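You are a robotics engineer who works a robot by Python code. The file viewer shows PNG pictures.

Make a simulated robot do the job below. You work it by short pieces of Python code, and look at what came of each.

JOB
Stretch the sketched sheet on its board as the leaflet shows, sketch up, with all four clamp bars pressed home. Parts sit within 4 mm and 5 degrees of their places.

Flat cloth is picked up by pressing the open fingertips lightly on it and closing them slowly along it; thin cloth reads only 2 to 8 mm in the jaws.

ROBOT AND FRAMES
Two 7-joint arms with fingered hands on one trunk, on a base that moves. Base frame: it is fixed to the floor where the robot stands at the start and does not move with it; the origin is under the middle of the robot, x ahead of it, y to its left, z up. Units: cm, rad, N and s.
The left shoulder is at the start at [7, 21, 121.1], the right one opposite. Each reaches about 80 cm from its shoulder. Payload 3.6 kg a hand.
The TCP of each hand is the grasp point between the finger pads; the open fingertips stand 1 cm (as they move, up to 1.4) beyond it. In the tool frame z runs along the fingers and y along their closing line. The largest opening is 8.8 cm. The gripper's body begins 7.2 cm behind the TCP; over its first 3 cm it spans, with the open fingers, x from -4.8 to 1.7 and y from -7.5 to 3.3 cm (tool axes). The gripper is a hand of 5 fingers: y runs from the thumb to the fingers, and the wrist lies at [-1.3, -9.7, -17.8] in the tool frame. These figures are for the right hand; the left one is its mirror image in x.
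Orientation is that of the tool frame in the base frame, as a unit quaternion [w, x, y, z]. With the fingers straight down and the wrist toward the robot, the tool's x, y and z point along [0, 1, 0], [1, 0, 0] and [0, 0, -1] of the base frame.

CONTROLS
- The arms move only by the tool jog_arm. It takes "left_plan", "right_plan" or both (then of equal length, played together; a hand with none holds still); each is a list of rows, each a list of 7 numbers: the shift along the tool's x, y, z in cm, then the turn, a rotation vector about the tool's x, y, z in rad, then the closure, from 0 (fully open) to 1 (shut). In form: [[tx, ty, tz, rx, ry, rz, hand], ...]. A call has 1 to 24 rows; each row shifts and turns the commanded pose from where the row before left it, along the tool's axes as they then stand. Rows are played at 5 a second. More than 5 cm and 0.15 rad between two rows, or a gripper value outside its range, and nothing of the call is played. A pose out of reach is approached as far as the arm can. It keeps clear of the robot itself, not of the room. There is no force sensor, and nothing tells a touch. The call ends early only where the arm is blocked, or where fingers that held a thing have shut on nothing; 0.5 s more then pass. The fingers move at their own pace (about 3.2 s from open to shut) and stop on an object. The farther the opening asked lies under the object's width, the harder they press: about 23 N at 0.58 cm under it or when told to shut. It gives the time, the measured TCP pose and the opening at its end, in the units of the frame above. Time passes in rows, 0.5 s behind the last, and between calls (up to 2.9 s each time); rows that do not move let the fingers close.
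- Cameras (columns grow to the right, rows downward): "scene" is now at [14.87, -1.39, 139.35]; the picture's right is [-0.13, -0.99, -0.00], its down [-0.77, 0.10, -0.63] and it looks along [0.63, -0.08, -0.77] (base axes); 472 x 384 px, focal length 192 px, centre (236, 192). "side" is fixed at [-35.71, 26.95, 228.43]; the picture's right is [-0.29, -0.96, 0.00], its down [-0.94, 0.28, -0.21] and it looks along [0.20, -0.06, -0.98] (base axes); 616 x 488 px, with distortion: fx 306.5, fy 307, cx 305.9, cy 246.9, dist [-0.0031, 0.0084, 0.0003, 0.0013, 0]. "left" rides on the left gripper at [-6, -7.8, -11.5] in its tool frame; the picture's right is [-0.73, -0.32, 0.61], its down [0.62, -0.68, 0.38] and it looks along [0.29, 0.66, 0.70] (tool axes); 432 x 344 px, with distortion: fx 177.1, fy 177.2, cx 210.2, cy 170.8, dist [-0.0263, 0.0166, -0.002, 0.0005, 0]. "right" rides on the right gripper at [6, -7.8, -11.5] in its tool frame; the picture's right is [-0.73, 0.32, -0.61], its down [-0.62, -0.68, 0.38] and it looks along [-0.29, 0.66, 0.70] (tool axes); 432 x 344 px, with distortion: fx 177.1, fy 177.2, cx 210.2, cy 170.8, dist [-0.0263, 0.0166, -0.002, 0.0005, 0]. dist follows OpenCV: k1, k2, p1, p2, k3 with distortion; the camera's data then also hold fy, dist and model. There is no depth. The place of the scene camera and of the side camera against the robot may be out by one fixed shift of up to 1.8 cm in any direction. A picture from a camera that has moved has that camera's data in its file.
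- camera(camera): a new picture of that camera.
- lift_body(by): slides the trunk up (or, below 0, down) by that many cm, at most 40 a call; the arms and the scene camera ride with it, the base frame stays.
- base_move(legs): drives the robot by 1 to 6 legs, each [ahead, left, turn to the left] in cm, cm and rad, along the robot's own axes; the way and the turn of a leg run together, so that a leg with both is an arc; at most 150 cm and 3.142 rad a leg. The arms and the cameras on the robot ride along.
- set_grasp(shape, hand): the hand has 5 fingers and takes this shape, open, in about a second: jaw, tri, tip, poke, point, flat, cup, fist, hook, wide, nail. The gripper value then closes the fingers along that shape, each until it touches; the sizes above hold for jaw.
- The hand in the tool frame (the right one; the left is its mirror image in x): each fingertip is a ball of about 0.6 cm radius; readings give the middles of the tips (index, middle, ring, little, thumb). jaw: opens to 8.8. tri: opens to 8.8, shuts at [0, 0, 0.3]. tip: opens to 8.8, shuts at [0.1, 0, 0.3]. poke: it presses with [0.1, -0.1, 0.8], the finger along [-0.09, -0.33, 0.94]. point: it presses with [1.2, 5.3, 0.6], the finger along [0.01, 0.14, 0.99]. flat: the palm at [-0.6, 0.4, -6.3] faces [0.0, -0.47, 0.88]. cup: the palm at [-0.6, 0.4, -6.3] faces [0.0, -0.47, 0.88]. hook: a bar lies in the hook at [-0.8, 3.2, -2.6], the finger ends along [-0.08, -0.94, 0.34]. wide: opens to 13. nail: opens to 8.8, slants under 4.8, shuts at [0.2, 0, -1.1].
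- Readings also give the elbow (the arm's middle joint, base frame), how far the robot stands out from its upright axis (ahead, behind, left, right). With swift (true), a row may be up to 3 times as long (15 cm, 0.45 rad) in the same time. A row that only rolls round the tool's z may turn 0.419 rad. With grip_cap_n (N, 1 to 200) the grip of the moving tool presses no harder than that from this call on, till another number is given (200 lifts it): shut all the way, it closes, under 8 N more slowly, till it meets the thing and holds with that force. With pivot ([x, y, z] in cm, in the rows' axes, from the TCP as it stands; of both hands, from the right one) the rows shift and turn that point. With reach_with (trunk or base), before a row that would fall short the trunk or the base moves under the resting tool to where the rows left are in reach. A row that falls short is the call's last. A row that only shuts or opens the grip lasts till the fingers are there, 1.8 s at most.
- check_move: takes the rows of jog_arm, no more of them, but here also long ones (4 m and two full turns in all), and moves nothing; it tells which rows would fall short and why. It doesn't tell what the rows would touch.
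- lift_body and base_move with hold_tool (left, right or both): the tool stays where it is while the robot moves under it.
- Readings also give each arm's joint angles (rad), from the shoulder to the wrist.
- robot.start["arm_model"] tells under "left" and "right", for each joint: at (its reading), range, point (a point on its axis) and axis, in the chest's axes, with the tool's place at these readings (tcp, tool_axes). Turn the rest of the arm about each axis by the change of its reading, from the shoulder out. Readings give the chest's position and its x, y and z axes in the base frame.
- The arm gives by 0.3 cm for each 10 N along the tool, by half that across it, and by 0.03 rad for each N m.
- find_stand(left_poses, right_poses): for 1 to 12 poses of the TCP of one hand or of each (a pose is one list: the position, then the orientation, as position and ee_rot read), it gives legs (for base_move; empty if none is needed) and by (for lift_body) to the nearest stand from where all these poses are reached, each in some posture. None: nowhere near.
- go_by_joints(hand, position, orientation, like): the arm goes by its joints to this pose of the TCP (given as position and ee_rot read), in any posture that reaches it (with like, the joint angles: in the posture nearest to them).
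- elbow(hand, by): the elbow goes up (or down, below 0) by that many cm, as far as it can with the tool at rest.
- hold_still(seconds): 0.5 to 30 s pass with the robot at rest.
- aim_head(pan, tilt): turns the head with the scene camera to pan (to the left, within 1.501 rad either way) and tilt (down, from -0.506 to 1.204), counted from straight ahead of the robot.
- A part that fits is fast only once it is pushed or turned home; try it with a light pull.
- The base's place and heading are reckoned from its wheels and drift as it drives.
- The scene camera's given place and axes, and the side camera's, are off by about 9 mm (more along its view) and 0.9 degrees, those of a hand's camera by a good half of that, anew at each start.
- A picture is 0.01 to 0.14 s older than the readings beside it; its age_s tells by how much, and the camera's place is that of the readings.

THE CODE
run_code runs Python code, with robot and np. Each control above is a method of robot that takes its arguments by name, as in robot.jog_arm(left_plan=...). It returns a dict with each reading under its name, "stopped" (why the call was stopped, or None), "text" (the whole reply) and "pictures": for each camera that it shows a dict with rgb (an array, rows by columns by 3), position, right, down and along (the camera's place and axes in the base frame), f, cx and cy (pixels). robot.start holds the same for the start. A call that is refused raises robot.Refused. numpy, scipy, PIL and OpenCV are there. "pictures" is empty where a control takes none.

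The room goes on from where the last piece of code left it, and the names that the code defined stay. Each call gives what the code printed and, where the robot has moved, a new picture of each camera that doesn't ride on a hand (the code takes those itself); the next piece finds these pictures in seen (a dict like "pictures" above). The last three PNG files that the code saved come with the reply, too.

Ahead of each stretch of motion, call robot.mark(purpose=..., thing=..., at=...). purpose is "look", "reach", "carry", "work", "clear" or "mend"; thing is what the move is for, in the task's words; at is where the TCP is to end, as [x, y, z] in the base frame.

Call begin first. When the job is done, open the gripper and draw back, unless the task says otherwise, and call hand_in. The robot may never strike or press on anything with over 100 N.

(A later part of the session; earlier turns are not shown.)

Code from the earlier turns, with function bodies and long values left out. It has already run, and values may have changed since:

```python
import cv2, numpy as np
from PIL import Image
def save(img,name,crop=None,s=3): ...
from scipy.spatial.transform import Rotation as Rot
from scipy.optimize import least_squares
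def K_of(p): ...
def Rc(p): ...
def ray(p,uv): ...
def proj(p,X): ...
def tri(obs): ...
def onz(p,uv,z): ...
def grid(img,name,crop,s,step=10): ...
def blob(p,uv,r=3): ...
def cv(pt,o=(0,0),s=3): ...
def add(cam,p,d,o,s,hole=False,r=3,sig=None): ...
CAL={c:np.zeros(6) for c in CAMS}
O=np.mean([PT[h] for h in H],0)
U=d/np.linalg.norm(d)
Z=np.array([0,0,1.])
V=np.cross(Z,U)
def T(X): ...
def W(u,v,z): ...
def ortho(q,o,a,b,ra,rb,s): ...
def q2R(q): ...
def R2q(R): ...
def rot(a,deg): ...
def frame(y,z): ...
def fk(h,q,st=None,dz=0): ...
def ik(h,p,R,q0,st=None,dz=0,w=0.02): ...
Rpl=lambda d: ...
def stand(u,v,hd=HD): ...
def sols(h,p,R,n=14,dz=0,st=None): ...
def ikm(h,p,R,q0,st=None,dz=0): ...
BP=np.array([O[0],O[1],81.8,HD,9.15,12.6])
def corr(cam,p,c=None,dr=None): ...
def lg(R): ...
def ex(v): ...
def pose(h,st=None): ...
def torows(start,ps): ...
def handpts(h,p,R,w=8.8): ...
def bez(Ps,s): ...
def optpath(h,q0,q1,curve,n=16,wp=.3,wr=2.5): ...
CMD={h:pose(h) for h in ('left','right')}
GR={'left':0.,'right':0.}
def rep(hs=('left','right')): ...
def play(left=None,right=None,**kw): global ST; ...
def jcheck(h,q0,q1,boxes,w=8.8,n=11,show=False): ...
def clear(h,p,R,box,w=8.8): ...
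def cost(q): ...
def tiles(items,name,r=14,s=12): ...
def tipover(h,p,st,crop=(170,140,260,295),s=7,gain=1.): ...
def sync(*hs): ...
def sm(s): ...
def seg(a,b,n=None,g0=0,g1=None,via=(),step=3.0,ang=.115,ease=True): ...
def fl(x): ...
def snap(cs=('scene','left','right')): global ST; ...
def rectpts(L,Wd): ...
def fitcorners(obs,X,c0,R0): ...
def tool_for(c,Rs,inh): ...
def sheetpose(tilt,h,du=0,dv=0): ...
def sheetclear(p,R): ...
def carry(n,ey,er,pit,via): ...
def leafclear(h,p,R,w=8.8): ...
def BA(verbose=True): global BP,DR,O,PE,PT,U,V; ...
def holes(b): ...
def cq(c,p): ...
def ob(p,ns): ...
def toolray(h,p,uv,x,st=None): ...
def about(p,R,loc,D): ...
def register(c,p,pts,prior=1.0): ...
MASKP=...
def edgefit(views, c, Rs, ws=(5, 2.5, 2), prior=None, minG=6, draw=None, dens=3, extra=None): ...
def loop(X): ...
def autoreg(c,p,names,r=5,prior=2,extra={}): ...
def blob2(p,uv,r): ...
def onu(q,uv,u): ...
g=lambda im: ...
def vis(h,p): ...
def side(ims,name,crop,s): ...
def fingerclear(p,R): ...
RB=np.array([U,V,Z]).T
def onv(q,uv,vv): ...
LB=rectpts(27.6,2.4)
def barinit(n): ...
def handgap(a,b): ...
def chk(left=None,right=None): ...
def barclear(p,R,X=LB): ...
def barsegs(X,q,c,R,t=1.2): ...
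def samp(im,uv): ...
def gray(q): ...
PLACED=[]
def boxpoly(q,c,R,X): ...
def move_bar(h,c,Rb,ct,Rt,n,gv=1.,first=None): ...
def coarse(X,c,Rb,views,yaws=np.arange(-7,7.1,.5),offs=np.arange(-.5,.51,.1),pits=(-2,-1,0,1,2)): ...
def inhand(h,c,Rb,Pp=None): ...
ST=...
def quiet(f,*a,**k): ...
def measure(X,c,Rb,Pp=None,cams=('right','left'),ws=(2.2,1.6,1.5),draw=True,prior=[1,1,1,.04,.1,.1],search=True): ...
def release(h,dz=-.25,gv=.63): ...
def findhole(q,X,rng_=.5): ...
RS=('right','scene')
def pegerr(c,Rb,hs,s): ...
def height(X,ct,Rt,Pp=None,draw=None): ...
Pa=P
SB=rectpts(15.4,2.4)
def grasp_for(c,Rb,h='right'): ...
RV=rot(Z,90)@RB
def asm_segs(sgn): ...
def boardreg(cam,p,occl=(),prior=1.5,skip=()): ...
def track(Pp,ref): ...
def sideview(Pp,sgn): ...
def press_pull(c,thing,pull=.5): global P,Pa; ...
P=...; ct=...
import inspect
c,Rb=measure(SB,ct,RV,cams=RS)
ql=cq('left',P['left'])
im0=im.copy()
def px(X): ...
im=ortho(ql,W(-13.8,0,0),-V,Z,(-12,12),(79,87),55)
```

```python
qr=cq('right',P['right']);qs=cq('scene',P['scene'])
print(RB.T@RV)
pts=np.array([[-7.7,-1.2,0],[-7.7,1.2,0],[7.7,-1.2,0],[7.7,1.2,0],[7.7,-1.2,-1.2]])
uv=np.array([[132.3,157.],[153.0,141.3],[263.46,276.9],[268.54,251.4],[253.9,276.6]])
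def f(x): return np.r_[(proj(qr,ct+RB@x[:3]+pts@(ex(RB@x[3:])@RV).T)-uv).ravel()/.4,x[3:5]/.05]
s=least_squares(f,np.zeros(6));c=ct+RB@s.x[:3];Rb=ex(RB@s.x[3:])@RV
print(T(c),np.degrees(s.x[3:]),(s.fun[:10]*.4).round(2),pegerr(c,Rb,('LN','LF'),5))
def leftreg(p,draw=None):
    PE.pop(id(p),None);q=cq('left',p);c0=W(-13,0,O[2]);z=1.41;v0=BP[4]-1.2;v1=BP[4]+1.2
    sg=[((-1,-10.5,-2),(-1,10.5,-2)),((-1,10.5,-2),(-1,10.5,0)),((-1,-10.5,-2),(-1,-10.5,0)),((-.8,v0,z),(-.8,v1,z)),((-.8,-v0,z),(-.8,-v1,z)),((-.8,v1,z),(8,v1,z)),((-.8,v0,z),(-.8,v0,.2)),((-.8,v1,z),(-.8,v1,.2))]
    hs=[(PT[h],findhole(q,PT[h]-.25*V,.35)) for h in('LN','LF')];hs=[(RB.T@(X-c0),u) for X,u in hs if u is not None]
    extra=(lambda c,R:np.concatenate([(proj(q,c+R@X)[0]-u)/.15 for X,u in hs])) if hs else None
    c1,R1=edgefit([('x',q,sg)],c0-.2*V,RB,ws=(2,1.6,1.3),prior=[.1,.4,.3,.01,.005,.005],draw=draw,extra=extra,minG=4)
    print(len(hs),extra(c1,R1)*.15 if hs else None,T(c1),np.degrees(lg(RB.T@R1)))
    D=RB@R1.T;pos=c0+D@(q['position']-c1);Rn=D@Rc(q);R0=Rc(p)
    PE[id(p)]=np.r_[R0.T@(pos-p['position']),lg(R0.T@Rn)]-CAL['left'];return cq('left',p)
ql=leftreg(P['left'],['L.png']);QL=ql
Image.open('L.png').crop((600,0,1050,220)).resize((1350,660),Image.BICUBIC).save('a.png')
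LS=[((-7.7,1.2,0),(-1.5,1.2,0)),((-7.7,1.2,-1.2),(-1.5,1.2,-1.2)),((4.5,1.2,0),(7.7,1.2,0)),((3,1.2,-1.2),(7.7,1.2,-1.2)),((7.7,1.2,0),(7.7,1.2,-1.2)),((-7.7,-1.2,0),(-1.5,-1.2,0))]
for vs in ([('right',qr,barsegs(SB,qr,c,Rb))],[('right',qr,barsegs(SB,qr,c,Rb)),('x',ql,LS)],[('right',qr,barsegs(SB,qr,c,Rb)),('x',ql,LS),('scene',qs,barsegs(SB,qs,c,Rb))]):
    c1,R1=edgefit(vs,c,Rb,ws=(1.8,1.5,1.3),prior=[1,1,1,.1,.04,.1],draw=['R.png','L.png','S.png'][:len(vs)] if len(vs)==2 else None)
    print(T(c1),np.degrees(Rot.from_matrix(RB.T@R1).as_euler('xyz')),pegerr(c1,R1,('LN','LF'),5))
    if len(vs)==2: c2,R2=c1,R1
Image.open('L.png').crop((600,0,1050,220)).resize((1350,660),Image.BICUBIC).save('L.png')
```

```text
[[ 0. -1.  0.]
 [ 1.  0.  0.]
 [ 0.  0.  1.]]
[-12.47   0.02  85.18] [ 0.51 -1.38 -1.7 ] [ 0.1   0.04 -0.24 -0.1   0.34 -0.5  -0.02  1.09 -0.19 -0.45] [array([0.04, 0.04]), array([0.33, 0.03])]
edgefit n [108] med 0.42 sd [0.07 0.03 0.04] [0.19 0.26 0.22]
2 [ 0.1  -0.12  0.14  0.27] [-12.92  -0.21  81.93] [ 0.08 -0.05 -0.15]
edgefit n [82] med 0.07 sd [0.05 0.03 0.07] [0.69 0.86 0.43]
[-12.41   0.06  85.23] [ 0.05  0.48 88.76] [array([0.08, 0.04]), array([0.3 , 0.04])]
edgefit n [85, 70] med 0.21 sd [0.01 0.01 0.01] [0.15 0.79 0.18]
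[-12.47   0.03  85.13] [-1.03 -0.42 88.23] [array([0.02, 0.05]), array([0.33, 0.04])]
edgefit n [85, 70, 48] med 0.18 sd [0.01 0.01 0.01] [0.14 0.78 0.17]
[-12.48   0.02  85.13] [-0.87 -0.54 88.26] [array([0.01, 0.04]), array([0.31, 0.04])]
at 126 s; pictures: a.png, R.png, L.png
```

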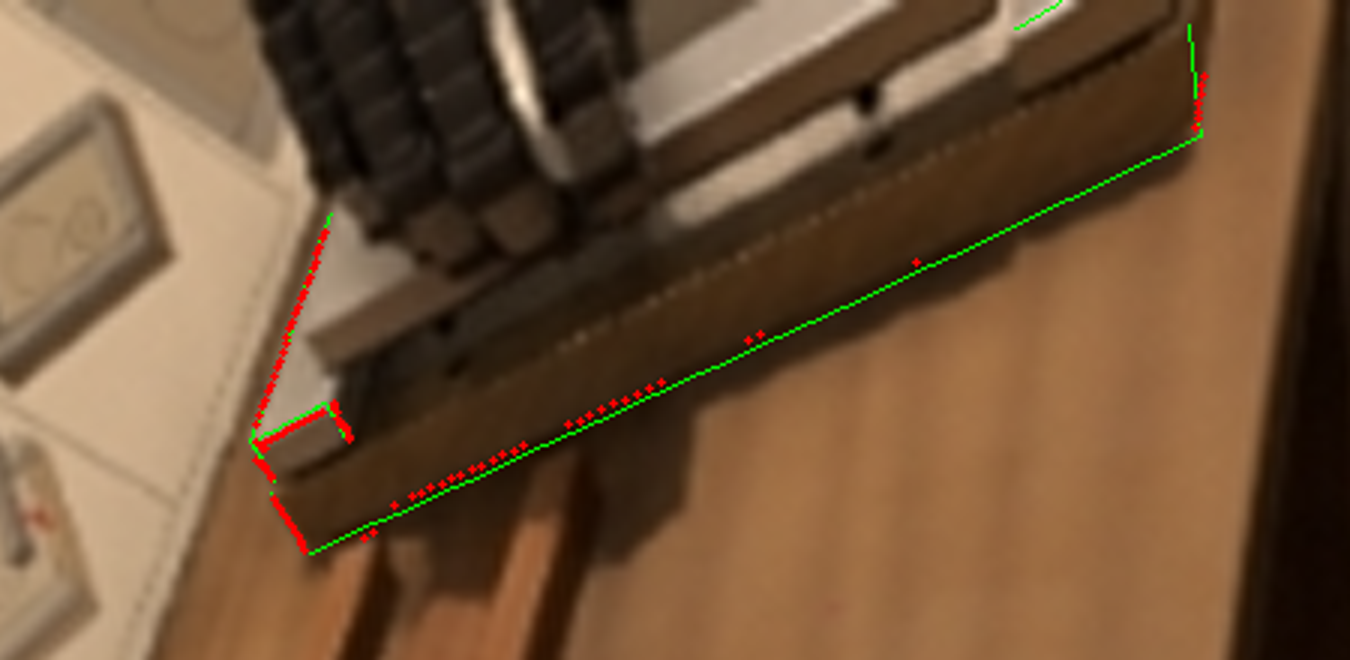

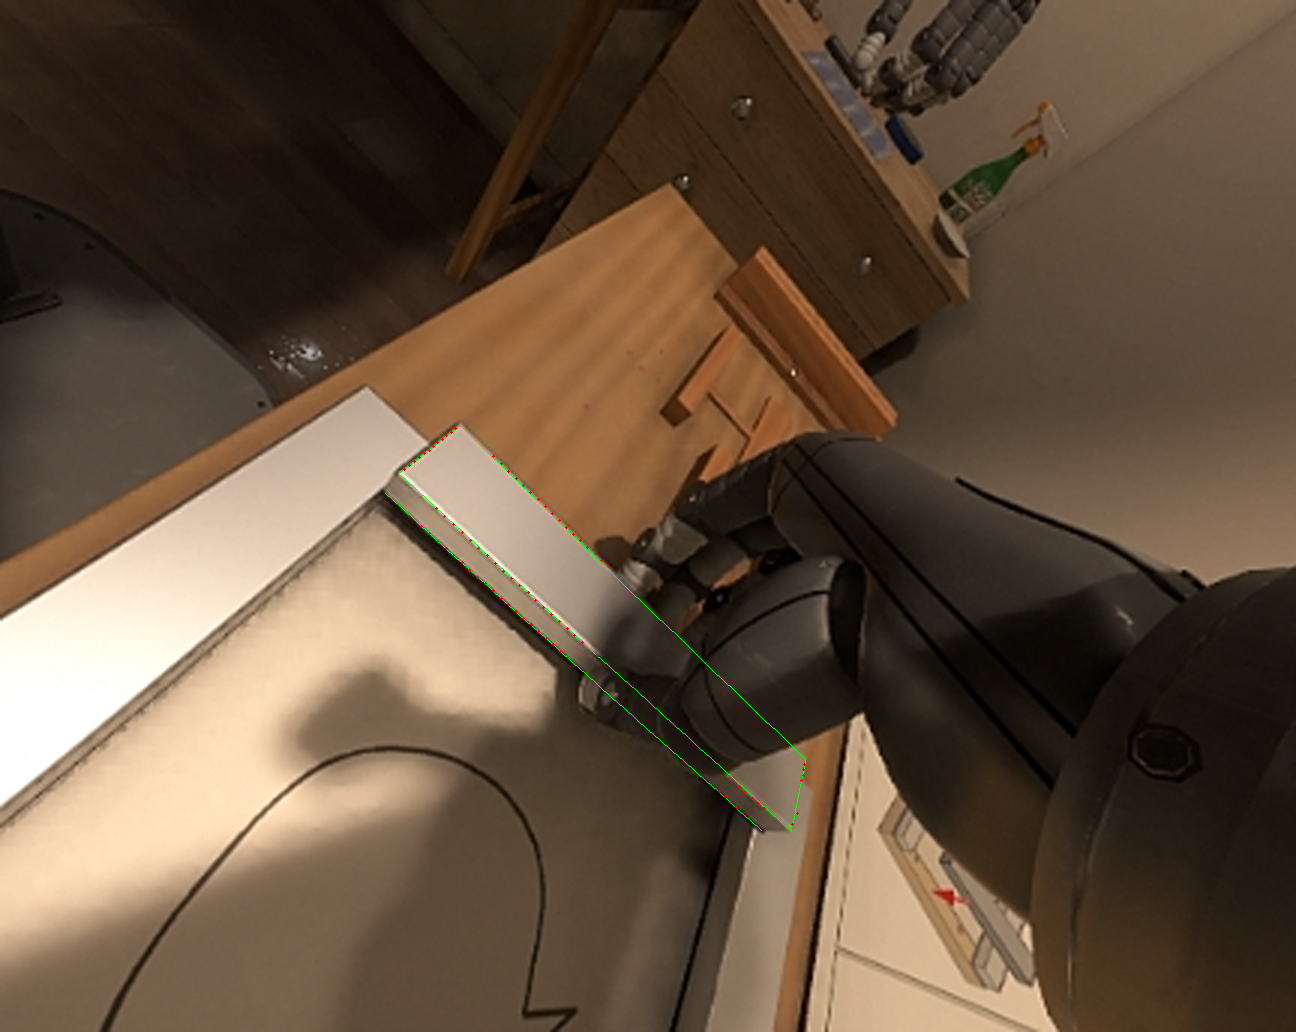

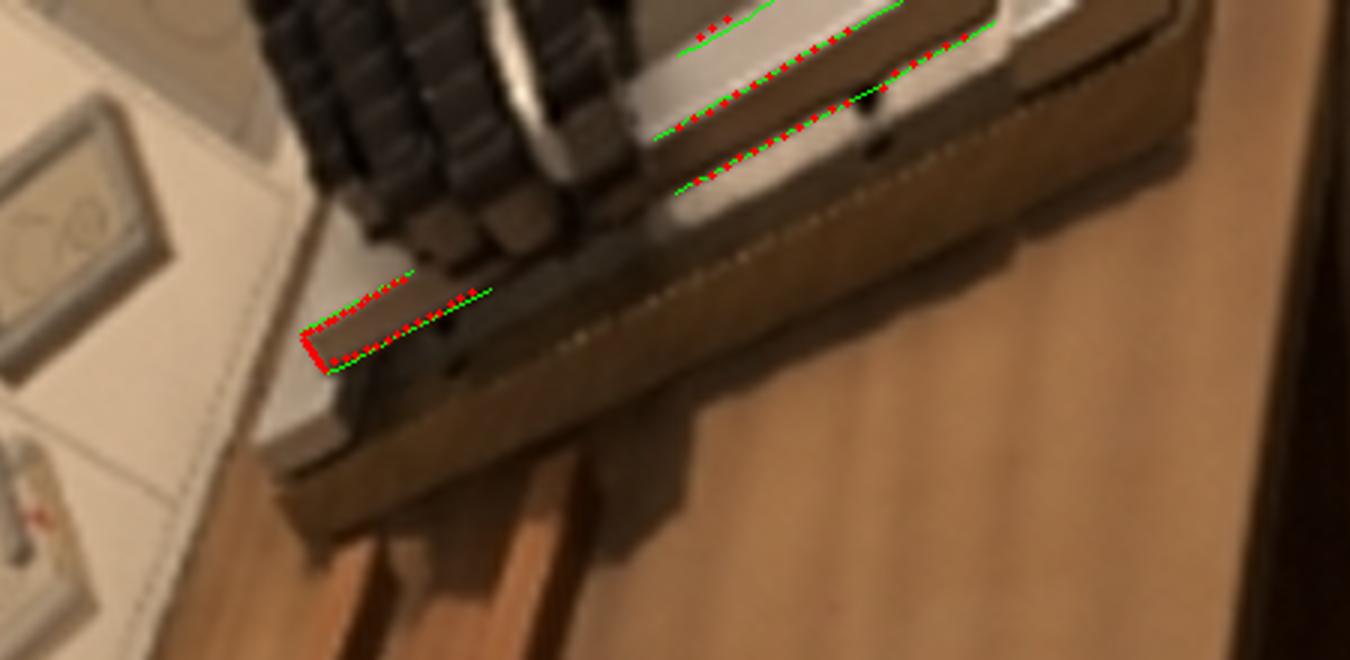

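```python
c,Rb=c2,R2
ref=(c,Rb,qr)
def meas2(Pp,draw=True):
    c_,R_=track(Pp,ref);qr=cq('right',Pp['right']);ql=quiet(leftreg,Pp['left'])[0]
    sg=[s for s in barsegs(SB,qr,c_,R_) if not(s[0][0]<0 and s[1][0]<0)]
    (c1,R1),t=quiet(edgefit,[('right',qr,sg),('x',ql,LS)],c_,R_,ws=(1.8,1.5,1.3),prior=[.3,.3,.3,.05,.015,.05],draw=['R.png','L.png'])
    print('joint ',T(c1),np.degrees(Rot.from_matrix(RB.T@R1).as_euler('xyz')),pegerr(c1,R1,('LN','LF'),5),t[:30],'top over board',np.array([T(c1+R1@[x,0,0])[2]-O[2] for x in(-5,5)]))
    Image.fromarray(g(ortho(ql,W(-13.8,0,0),-V,Z,(-12,12),(79,87),55))).save('L.png')
    return c1,R1
sync('right')
ct=W(-BP[5],0,O[2]+2.7)
pl=move_bar('right',c,Rb,ct,RV,4)
robot.mark(purpose='carry',thing='second short clamp bar',at=fl(pl[-1][0]))
play(right=pl)
P=P47=snap();c,Rb=meas2(P)
```

```text
t 127.0 stopped None chest [4.02, -19.9, 121.0]
right [-12.63  -0.42  84.54] err [-0.11 -0.06 -0.08] [ 0.15  0.02 -0.16] w 1.89 [1.063, 0.679, -1.412, 1.518, 1.749, -1.007, -1.059]
rigid  [-12.63  -0.01  84.84] [ 0.    0.05 89.95] [array([-0.04, -0.02]), array([-0.03, -0.02])] fk [-12.67  -0.65  84.74]
fitted [-12.61   0.05  84.87] [ 0.41 -0.19 90.2 ] [array([-0.01,  0.06]), array([-0.04,  0.06])] edgefit n [75] med 0.14 sd top over board 2.75
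joint  [-12.63  -0.03  84.83] [ 0.21 -1.06 89.63] [array([-0.07,  0.01]), array([-0.  ,  0.01])] edgefit n [76, 73] med 0.22 sd top over board [2.62 2.81]
at 127 s; pictures: scene, side, R.png, L.png
```

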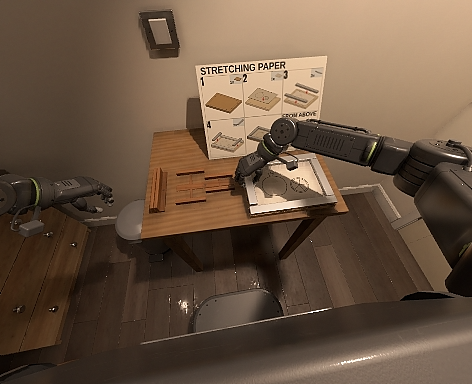

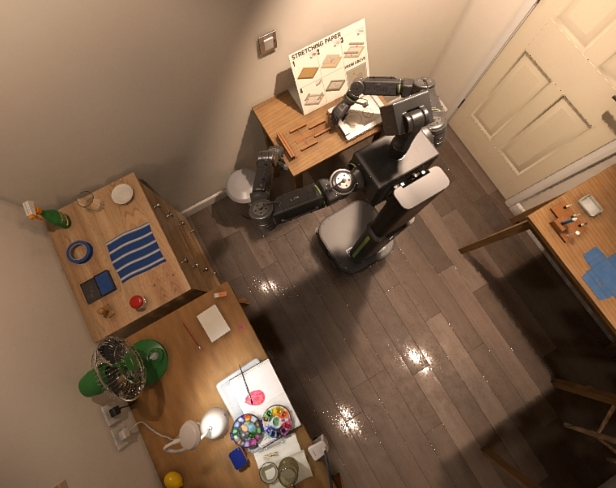

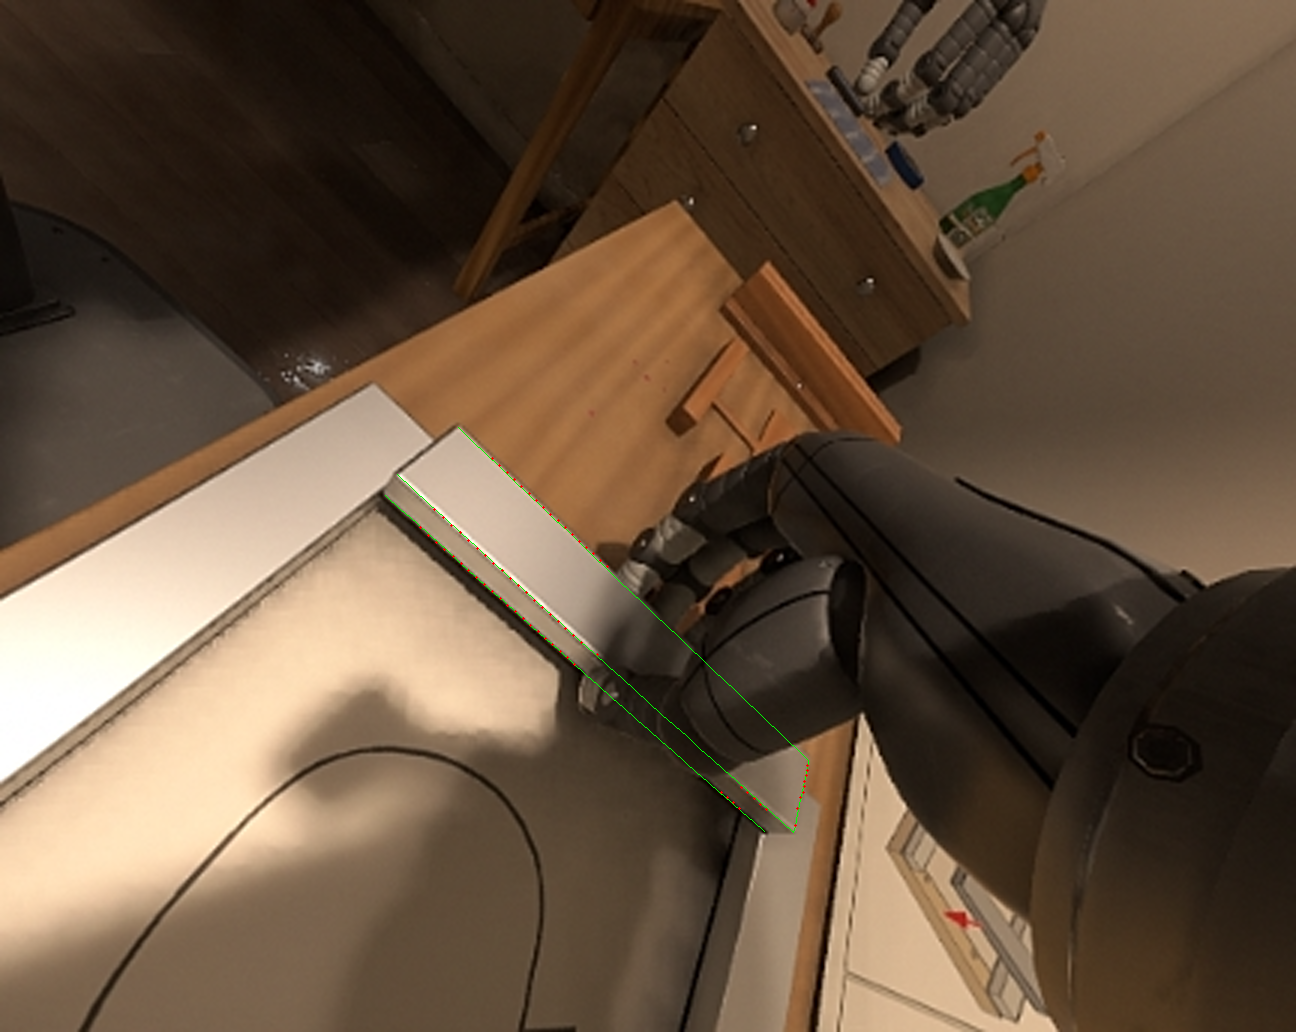

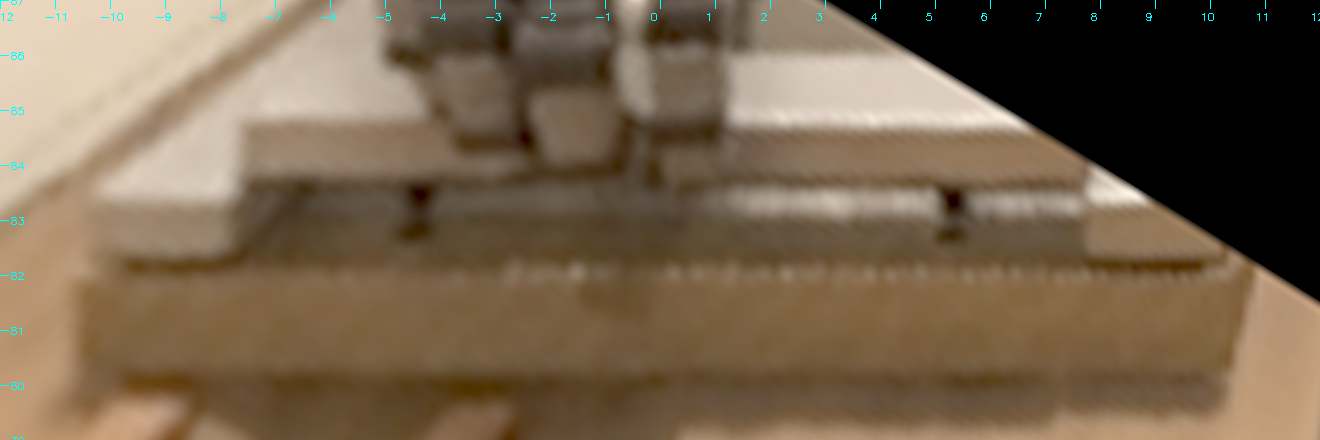

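```python
ref=(c,Rb,cq('right',P['right']))
a,R=CMD['right'];d=-.88*Z+.04*U+.02*V
R2_=rot(U,-.5)@R
robot.mark(purpose='carry',thing='second short clamp bar',at=fl(a+d))
play(right=[(a+(.04*U+.02*V)-.88*Z*i/5,R2_,1.) for i in range(1,6)])
P=P48=snap();c,Rb=meas2(P)
```

```text
t 128.4 stopped None chest [3.97, -19.92, 121.0]
right [-12.59  -0.19  83.78] err [-0.11  0.14  0.04] [ 0.28 -0.47 -0.16] w 1.86 [1.049, 0.667, -1.412, 1.494, 1.747, -0.998, -1.077]
rigid  [-12.63   0.04  83.96] [ 0.28 -1.1  89.59] [array([-0.07,  0.08]), array([0.  , 0.08])] fk [-12.74  -0.54  83.93]
fitted [-12.67   0.06  83.99] [ 0.66 -1.08 89.95] [array([-0.09,  0.1 ]), array([-0.08,  0.1 ])] edgefit n [78] med 0.15 sd top over board 1.87
joint  [-12.69   0.07  83.94] [ 0.52 -1.4  89.73] [array([-0.13,  0.12]), array([-0.09,  0.12])] edgefit n [75, 81] med 0.23 sd top over board [1.7  1.95]
at 128 s; pictures: scene, side, R.png, L.png
```

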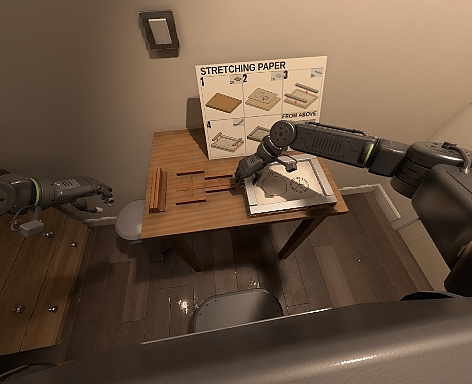

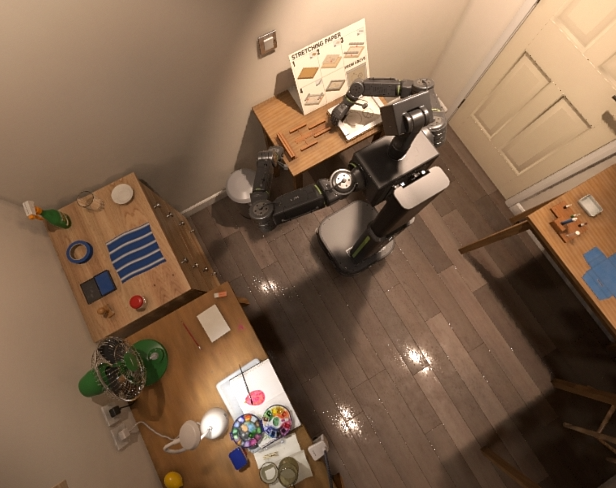

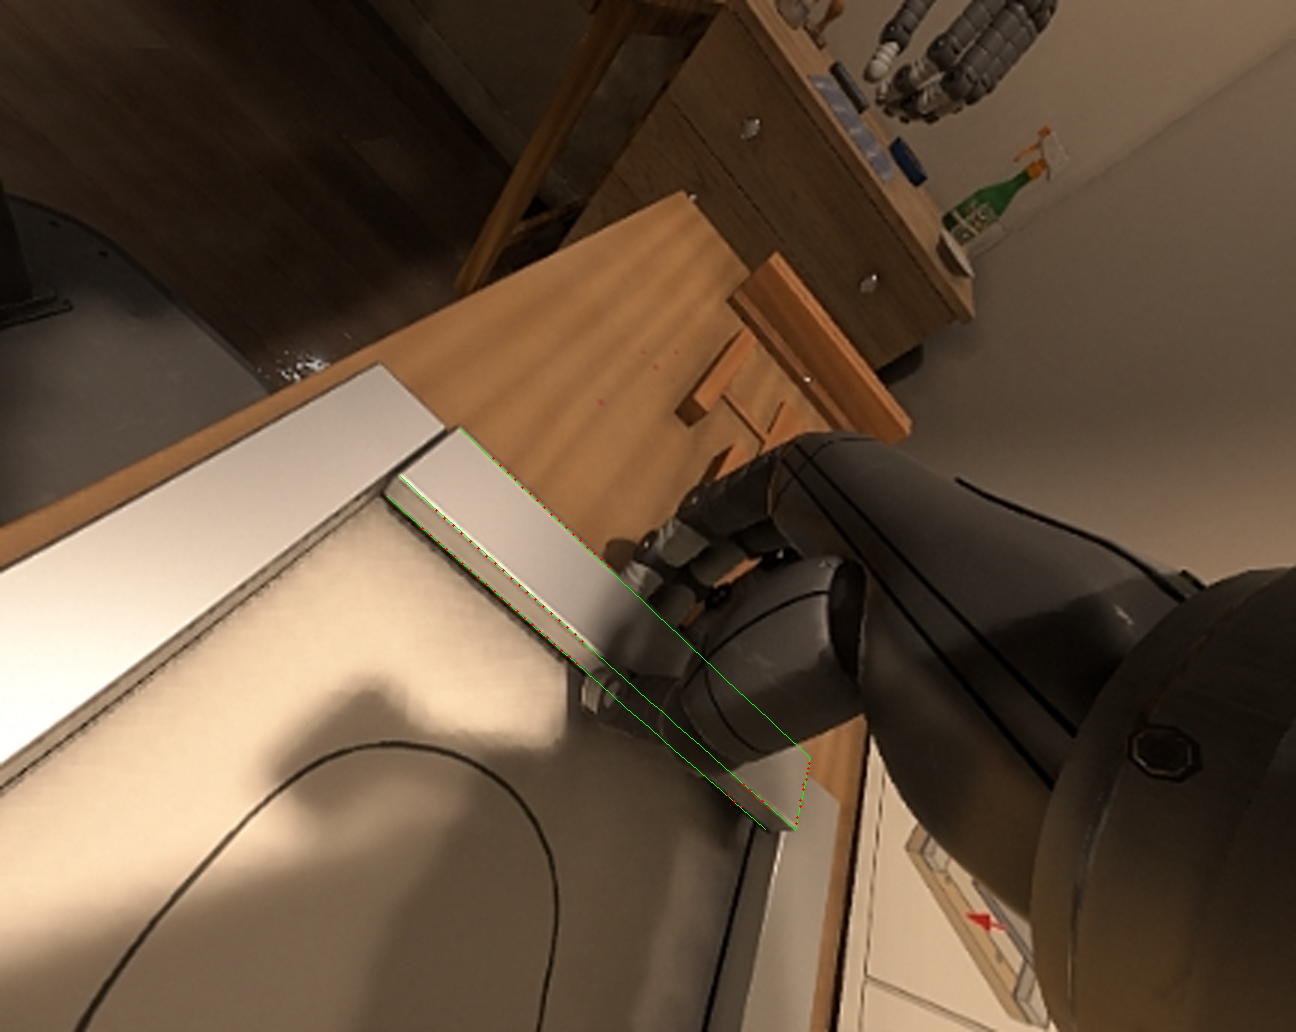

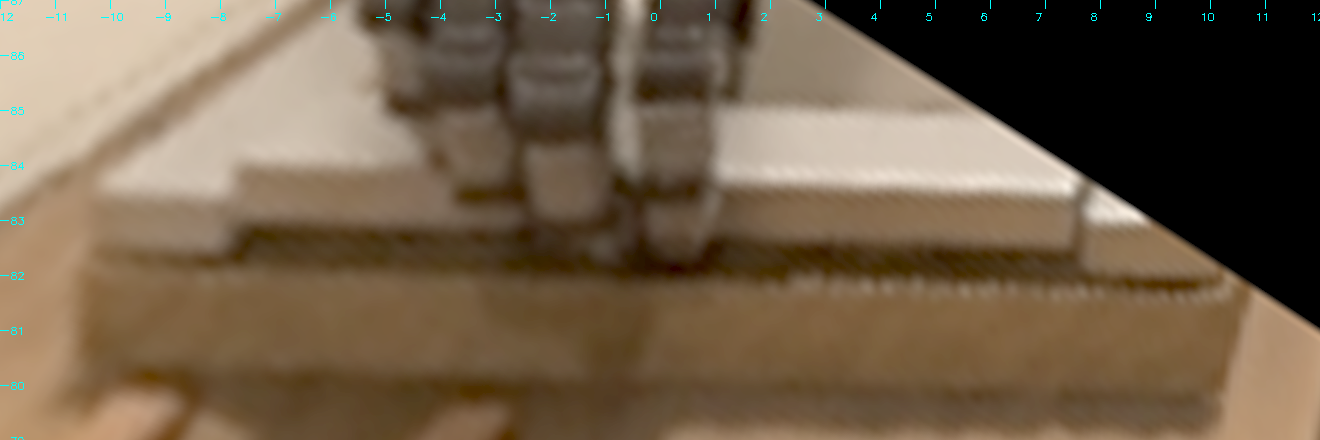

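```python
c=c+.02*Z
press_pull(c,'second short clamp bar',pull=.45)
def lview(Pp):
    p=Pp['left'];PE[id(p)]=PE[id(P47['left'])];return ortho(cq('left',p),W(-13.8,0,0),-V,Z,(-12,12),(79,86),55)
Image.fromarray(g(np.vstack([lview(P48),lview(Pa),lview(P)]))).save('L.png')
P49=Pa;P50=P
```

```text
t 130.3 stopped None chest [3.73, -19.89, 120.92]
right [-12.58  -0.29  82.99] err [-0.1   0.05  0.73] [ 0.61 -0.4  -0.05] w 1.96 [1.031, 0.653, -1.405, 1.461, 1.752, -0.997, -1.107]
rigid  [-12.63   0.04  83.24] [ 0.58 -1.07 89.63] [array([-0.08,  0.08]), array([-0.01,  0.08])] fk [-12.82  -0.52  83.09]
fitted [-12.66   0.17  83.3 ] [ 0.44 -1.41 89.24] [array([-0.14,  0.22]), array([-0.01,  0.22])] edgefit n [77] med 0.73 sd top over board 1.18
t 131.6 stopped None chest [4.13, -19.92, 120.96]
right [-12.6   -0.22  83.35] err [-0.12  0.11 -0.41] [ 0.41  0.03 -0.05] w 1.83 [1.058, 0.667, -1.431, 1.485, 1.766, -0.99, -1.089]
rigid  [-12.59  -0.    83.47] [ 0.42 -0.7  89.72] [array([-0.02,  0.03]), array([0.03, 0.02])] fk [-12.61  -0.45  83.62]
fitted [-12.52   0.07  83.5 ] [ 0.48 -0.83 89.52] [array([0.02, 0.11]), array([0.11, 0.11])] edgefit n [74] med 0.7 sd  top over board 1.38
at 132 s; pictures: scene, side, R.png, a.png, L.png
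```

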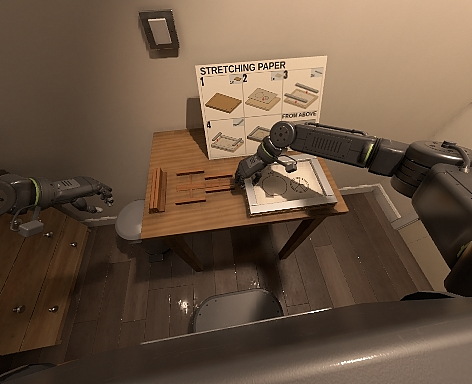

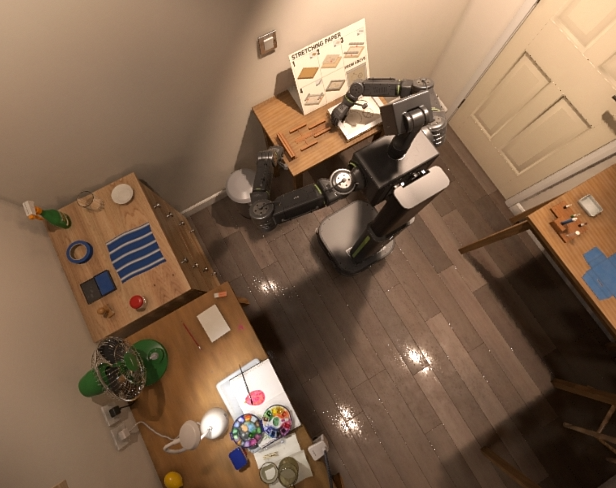

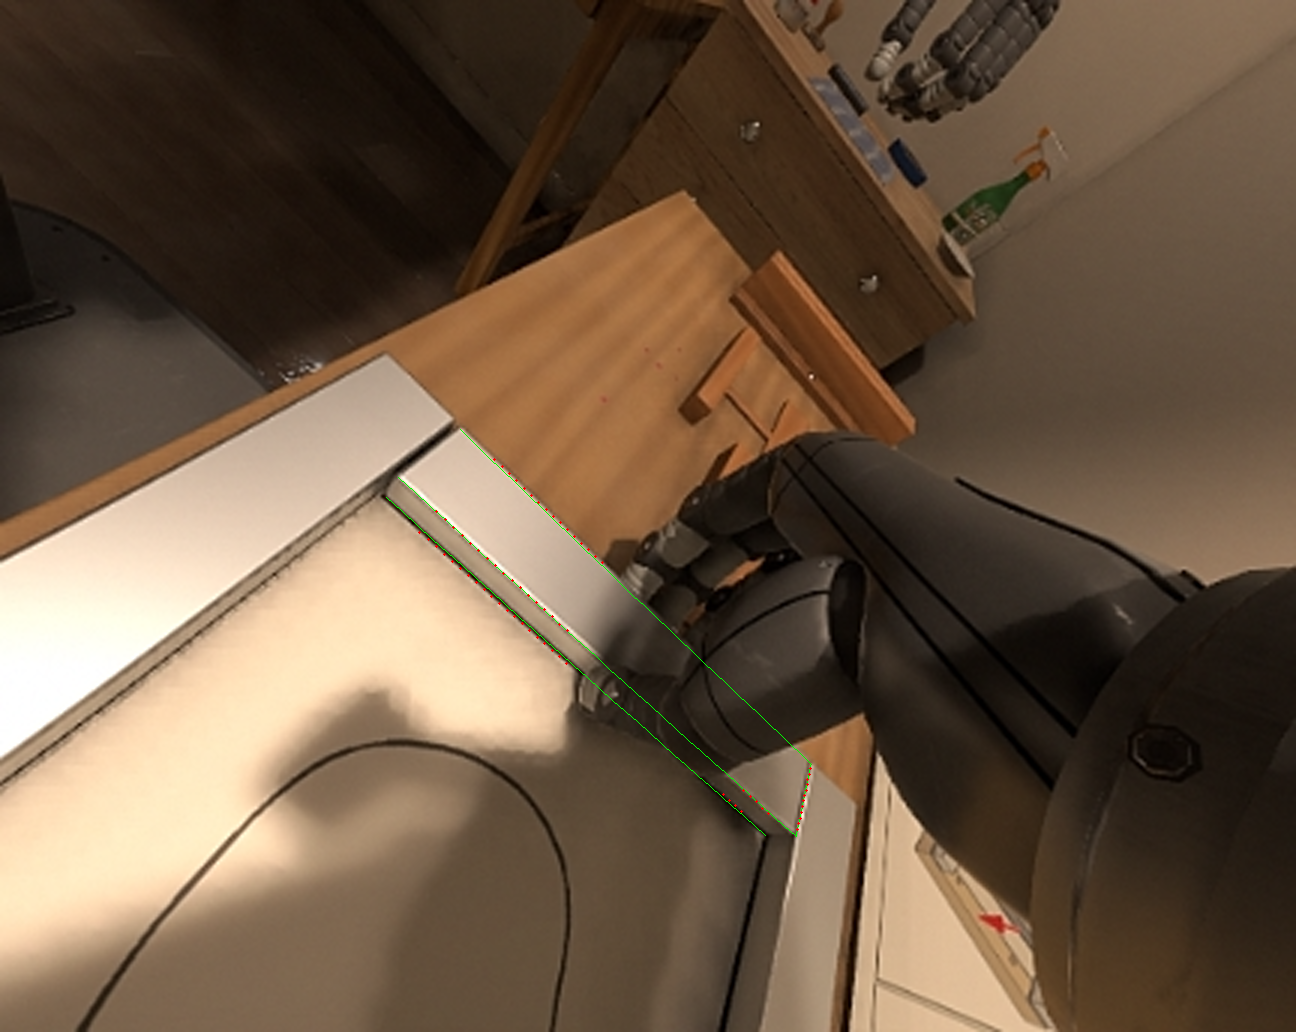

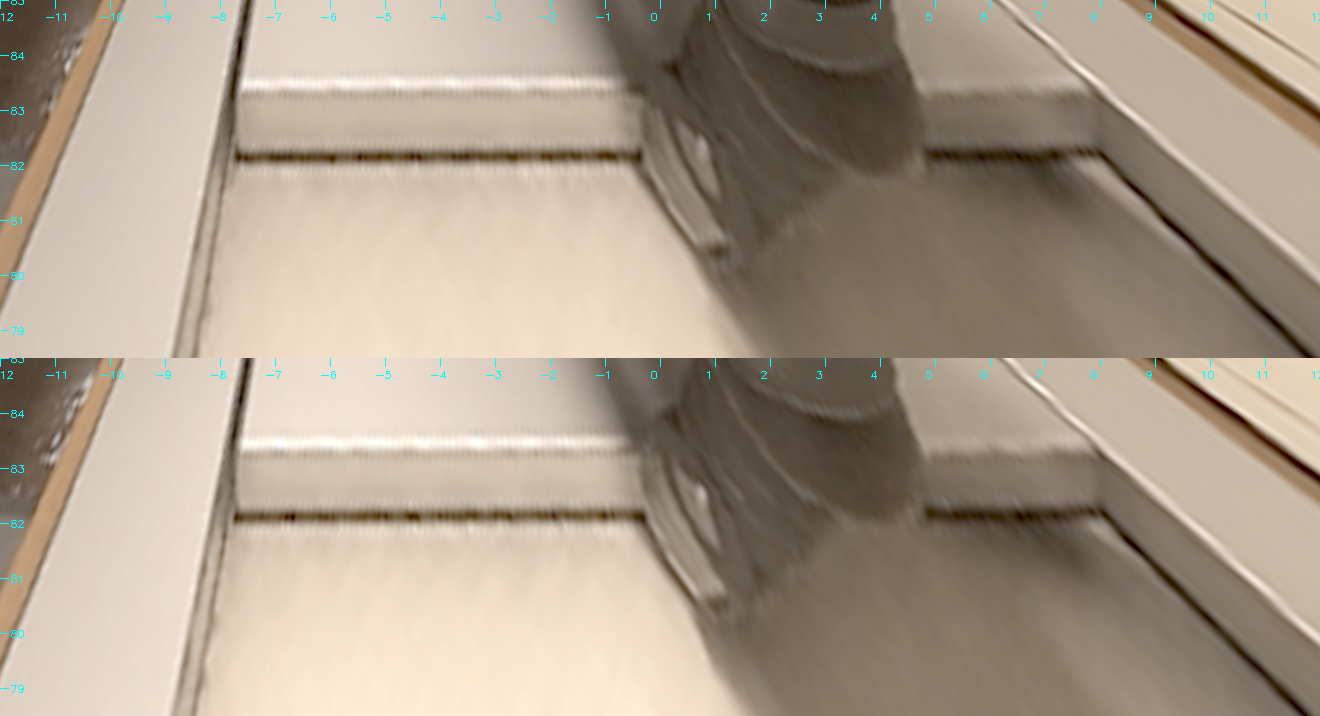

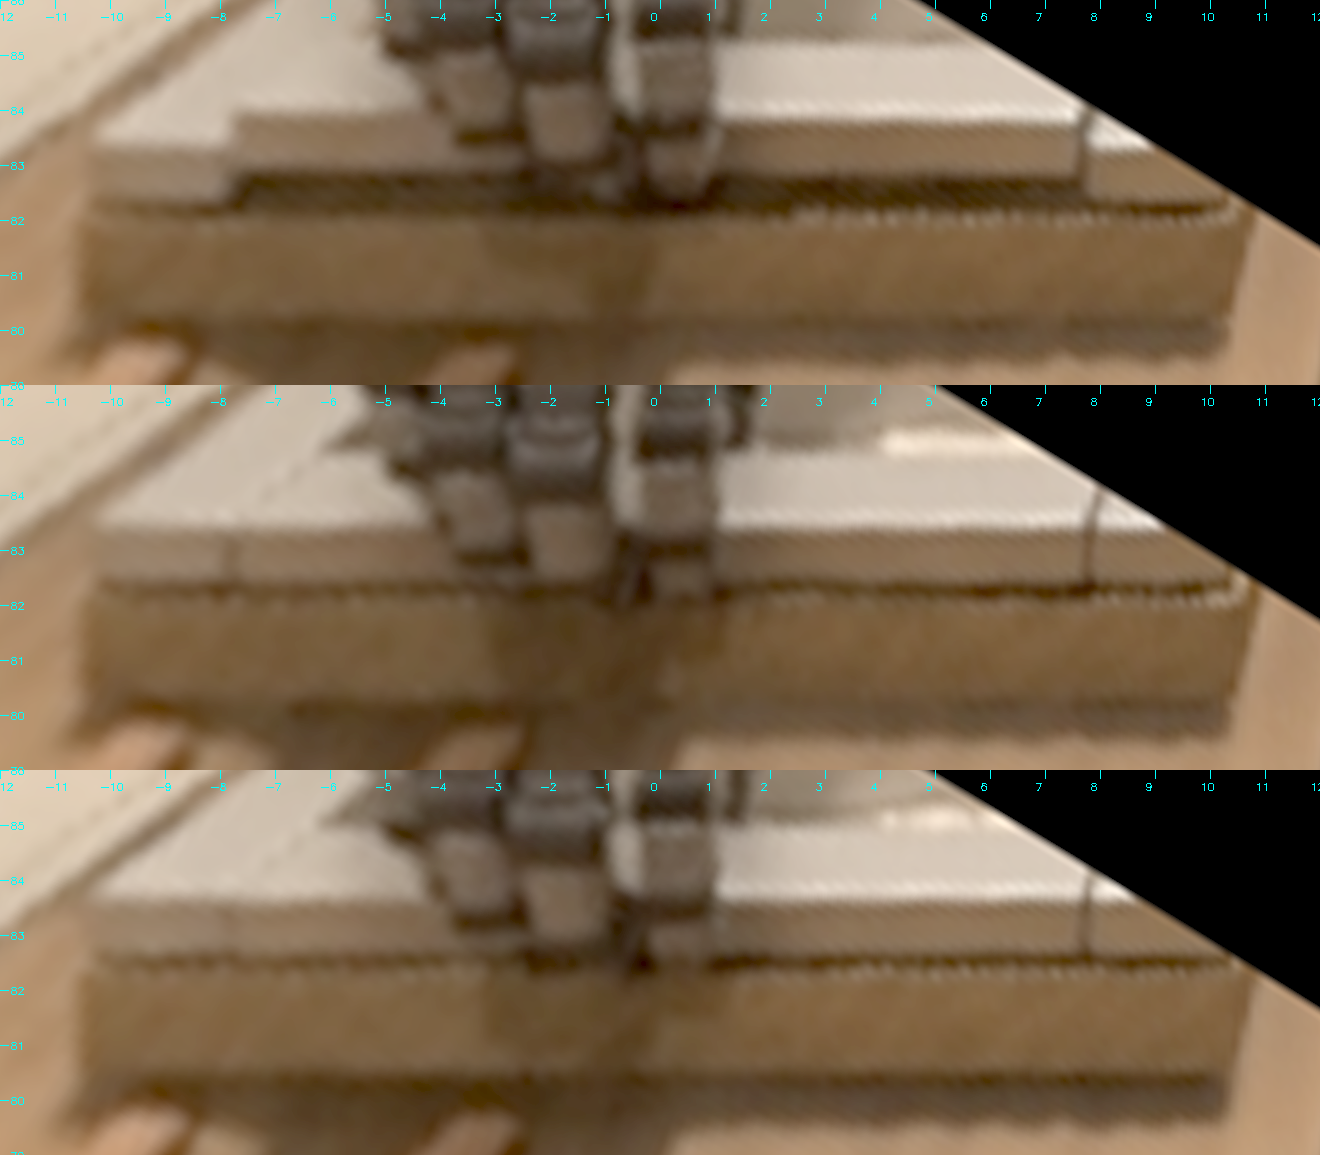

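```python
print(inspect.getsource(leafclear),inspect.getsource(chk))
a,R=CMD['right'];b=a-.55*Z
up=[(b+.7*Z,R,.6),(b+2.2*Z,R,.55)]
end=(W(19,-13,98),rot(Z,-40)@R)
pr=up+seg((b+2.2*Z,R),end,14,.55,0,via=[b+13*Z-1*V])
la,lR=CMD['left'];print(T(la),GR)
pl=[(la,lR,max(0,.85*(1-(i+1)/14))) for i in range(len(pr))]
print(chk(right=pr))
print(RB.T@R)
print([fl(T(p[0])) for p in pr])
try: print(leafclear('right',pr))
except Exception as e: print(e)
```

```text
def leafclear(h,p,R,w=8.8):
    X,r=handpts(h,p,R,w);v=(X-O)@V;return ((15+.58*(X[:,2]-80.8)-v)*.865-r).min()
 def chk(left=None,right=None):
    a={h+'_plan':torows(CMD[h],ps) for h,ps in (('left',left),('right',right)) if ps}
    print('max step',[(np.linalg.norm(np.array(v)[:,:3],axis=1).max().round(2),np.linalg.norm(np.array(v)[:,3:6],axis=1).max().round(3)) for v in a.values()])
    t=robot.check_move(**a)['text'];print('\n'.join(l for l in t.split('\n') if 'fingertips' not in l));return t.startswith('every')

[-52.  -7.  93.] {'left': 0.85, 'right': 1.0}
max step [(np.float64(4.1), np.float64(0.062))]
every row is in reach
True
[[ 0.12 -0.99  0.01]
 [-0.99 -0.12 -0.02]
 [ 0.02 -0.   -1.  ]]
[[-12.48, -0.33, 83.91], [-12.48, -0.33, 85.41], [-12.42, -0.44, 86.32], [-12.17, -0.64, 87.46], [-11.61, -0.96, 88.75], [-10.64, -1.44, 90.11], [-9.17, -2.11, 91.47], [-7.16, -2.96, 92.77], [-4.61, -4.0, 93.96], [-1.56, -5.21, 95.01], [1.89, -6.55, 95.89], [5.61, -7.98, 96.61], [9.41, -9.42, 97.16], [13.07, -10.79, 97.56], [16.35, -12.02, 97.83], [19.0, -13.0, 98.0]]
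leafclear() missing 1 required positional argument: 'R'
at 132 s; pictures: scene, side
```

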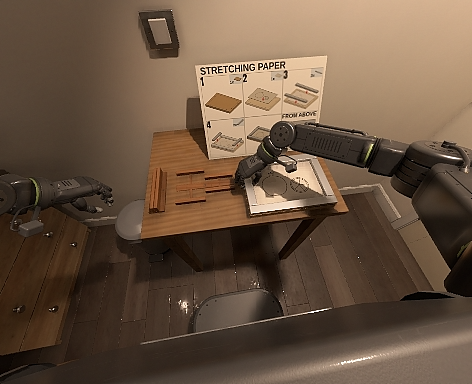

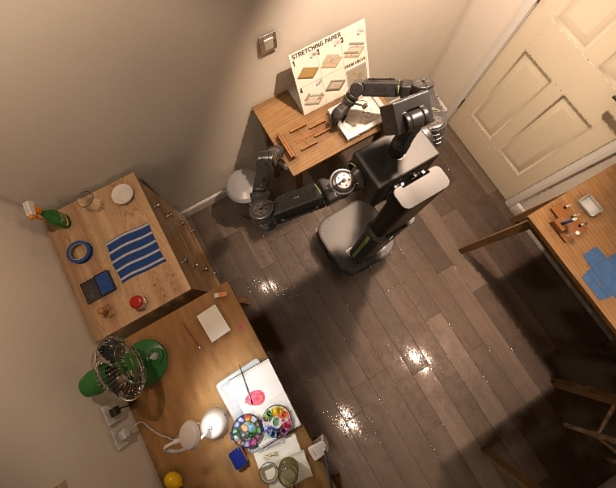

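```python
q=seen['side']
for uv_ in [(448,122),(490,165),(527,205)]:
    d=np.array(q['along'])+np.array(q['right'])*(uv_[0]-q['cx'])/q['f']+np.array(q['down'])*(uv_[1]-q['cy'])/q['f'];X=np.array(q['position'])-d*q['position'][2]/d[2];print(T(X))
print({k:v for k,v in ST.items() if 'elbow' in k or 'stands' in k})
for k,v in ST.items():
    if 'elbow' in k: print(k,T(np.array(v)))
print([round(leafclear('right',p[0],p[1]),1) for p in pr])
```

```text
[104.37  -5.21   0.  ]
[109.79 -54.06   0.  ]
[113.16 -95.98   0.  ]
{'left_elbow': [1.49, 32.65, 120.17], 'right_elbow': [42.43, -48.86, 108.61], 'stands out': [56.4, 26.7, 58.1, 44.7]}
left_elbow [-73.16 -37.34 120.17]
right_elbow [ 16.16 -18.86 108.61]
[np.float64(12.3), np.float64(13.0), np.float64(13.4), np.float64(14.0), np.float64(14.7), np.float64(15.6), np.float64(16.6), np.float64(17.7), np.float64(19.0), np.float64(20.4), np.float64(21.8), np.float64(23.2), np.float64(24.6), np.float64(25.9), np.float64(27.0), np.float64(27.9)]
at 132 s; pictures: none, as the robot has not moved
```

```python
robot.mark(purpose='clear',thing='second short clamp bar',at=fl(end[0]))
play(right=[(a-.28*Z,R,1.),(b,R,1.),(b,R,.62)])
if not ST['stopped']:
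    play(left=pl,right=pr)
P=P51=snap()
PLACED.append((W(-BP[5],0,O[2]+1.41),RV,SB))
qs=boardreg('scene',P['scene'])
Image.fromarray(g(ortho(qs,W(0,0,O[2]+1.41),U,V,(-17,17),(-14,14),36))).save('a.png')
save(g(P['right']['rgb']),'R.png',None,3)
Image.fromarray(g(lview(P))).save('L.png')
```

```text
t 133.0 stopped None chest [4.13, -19.95, 121.0]
right [-12.57  -0.4   83.07] err [-0.09 -0.07 -0.14] [ 0.44 -0.08 -0.05] w 3.27 [1.051, 0.661, -1.431, 1.477, 1.765, -0.986, -1.096]
t 137.5 stopped None chest [3.99, -19.94, 120.98]
left [-51.89  -6.99  92.72] err [ 0.11  0.01 -0.28] [ 0.16 -0.04 -0.49] w 8.27 [1.73, 1.51, -2.093, 2.096, 1.576, -0.621, -0.297]
right [ 18.75 -12.99  97.73] err [-0.25  0.01 -0.27] [ 0.49 -0.45 -0.01] w 8.09 [1.117, 1.808, -1.384, 1.972, 2.169, -0.915, -1.096]
reg scene [] 21 [-0.02 -0.02  0.  ] [ 0.14 -0.1  -0.03] hole res None ridge 0.1
at 137 s; pictures: scene, side, a.png, R.png, L.png
```

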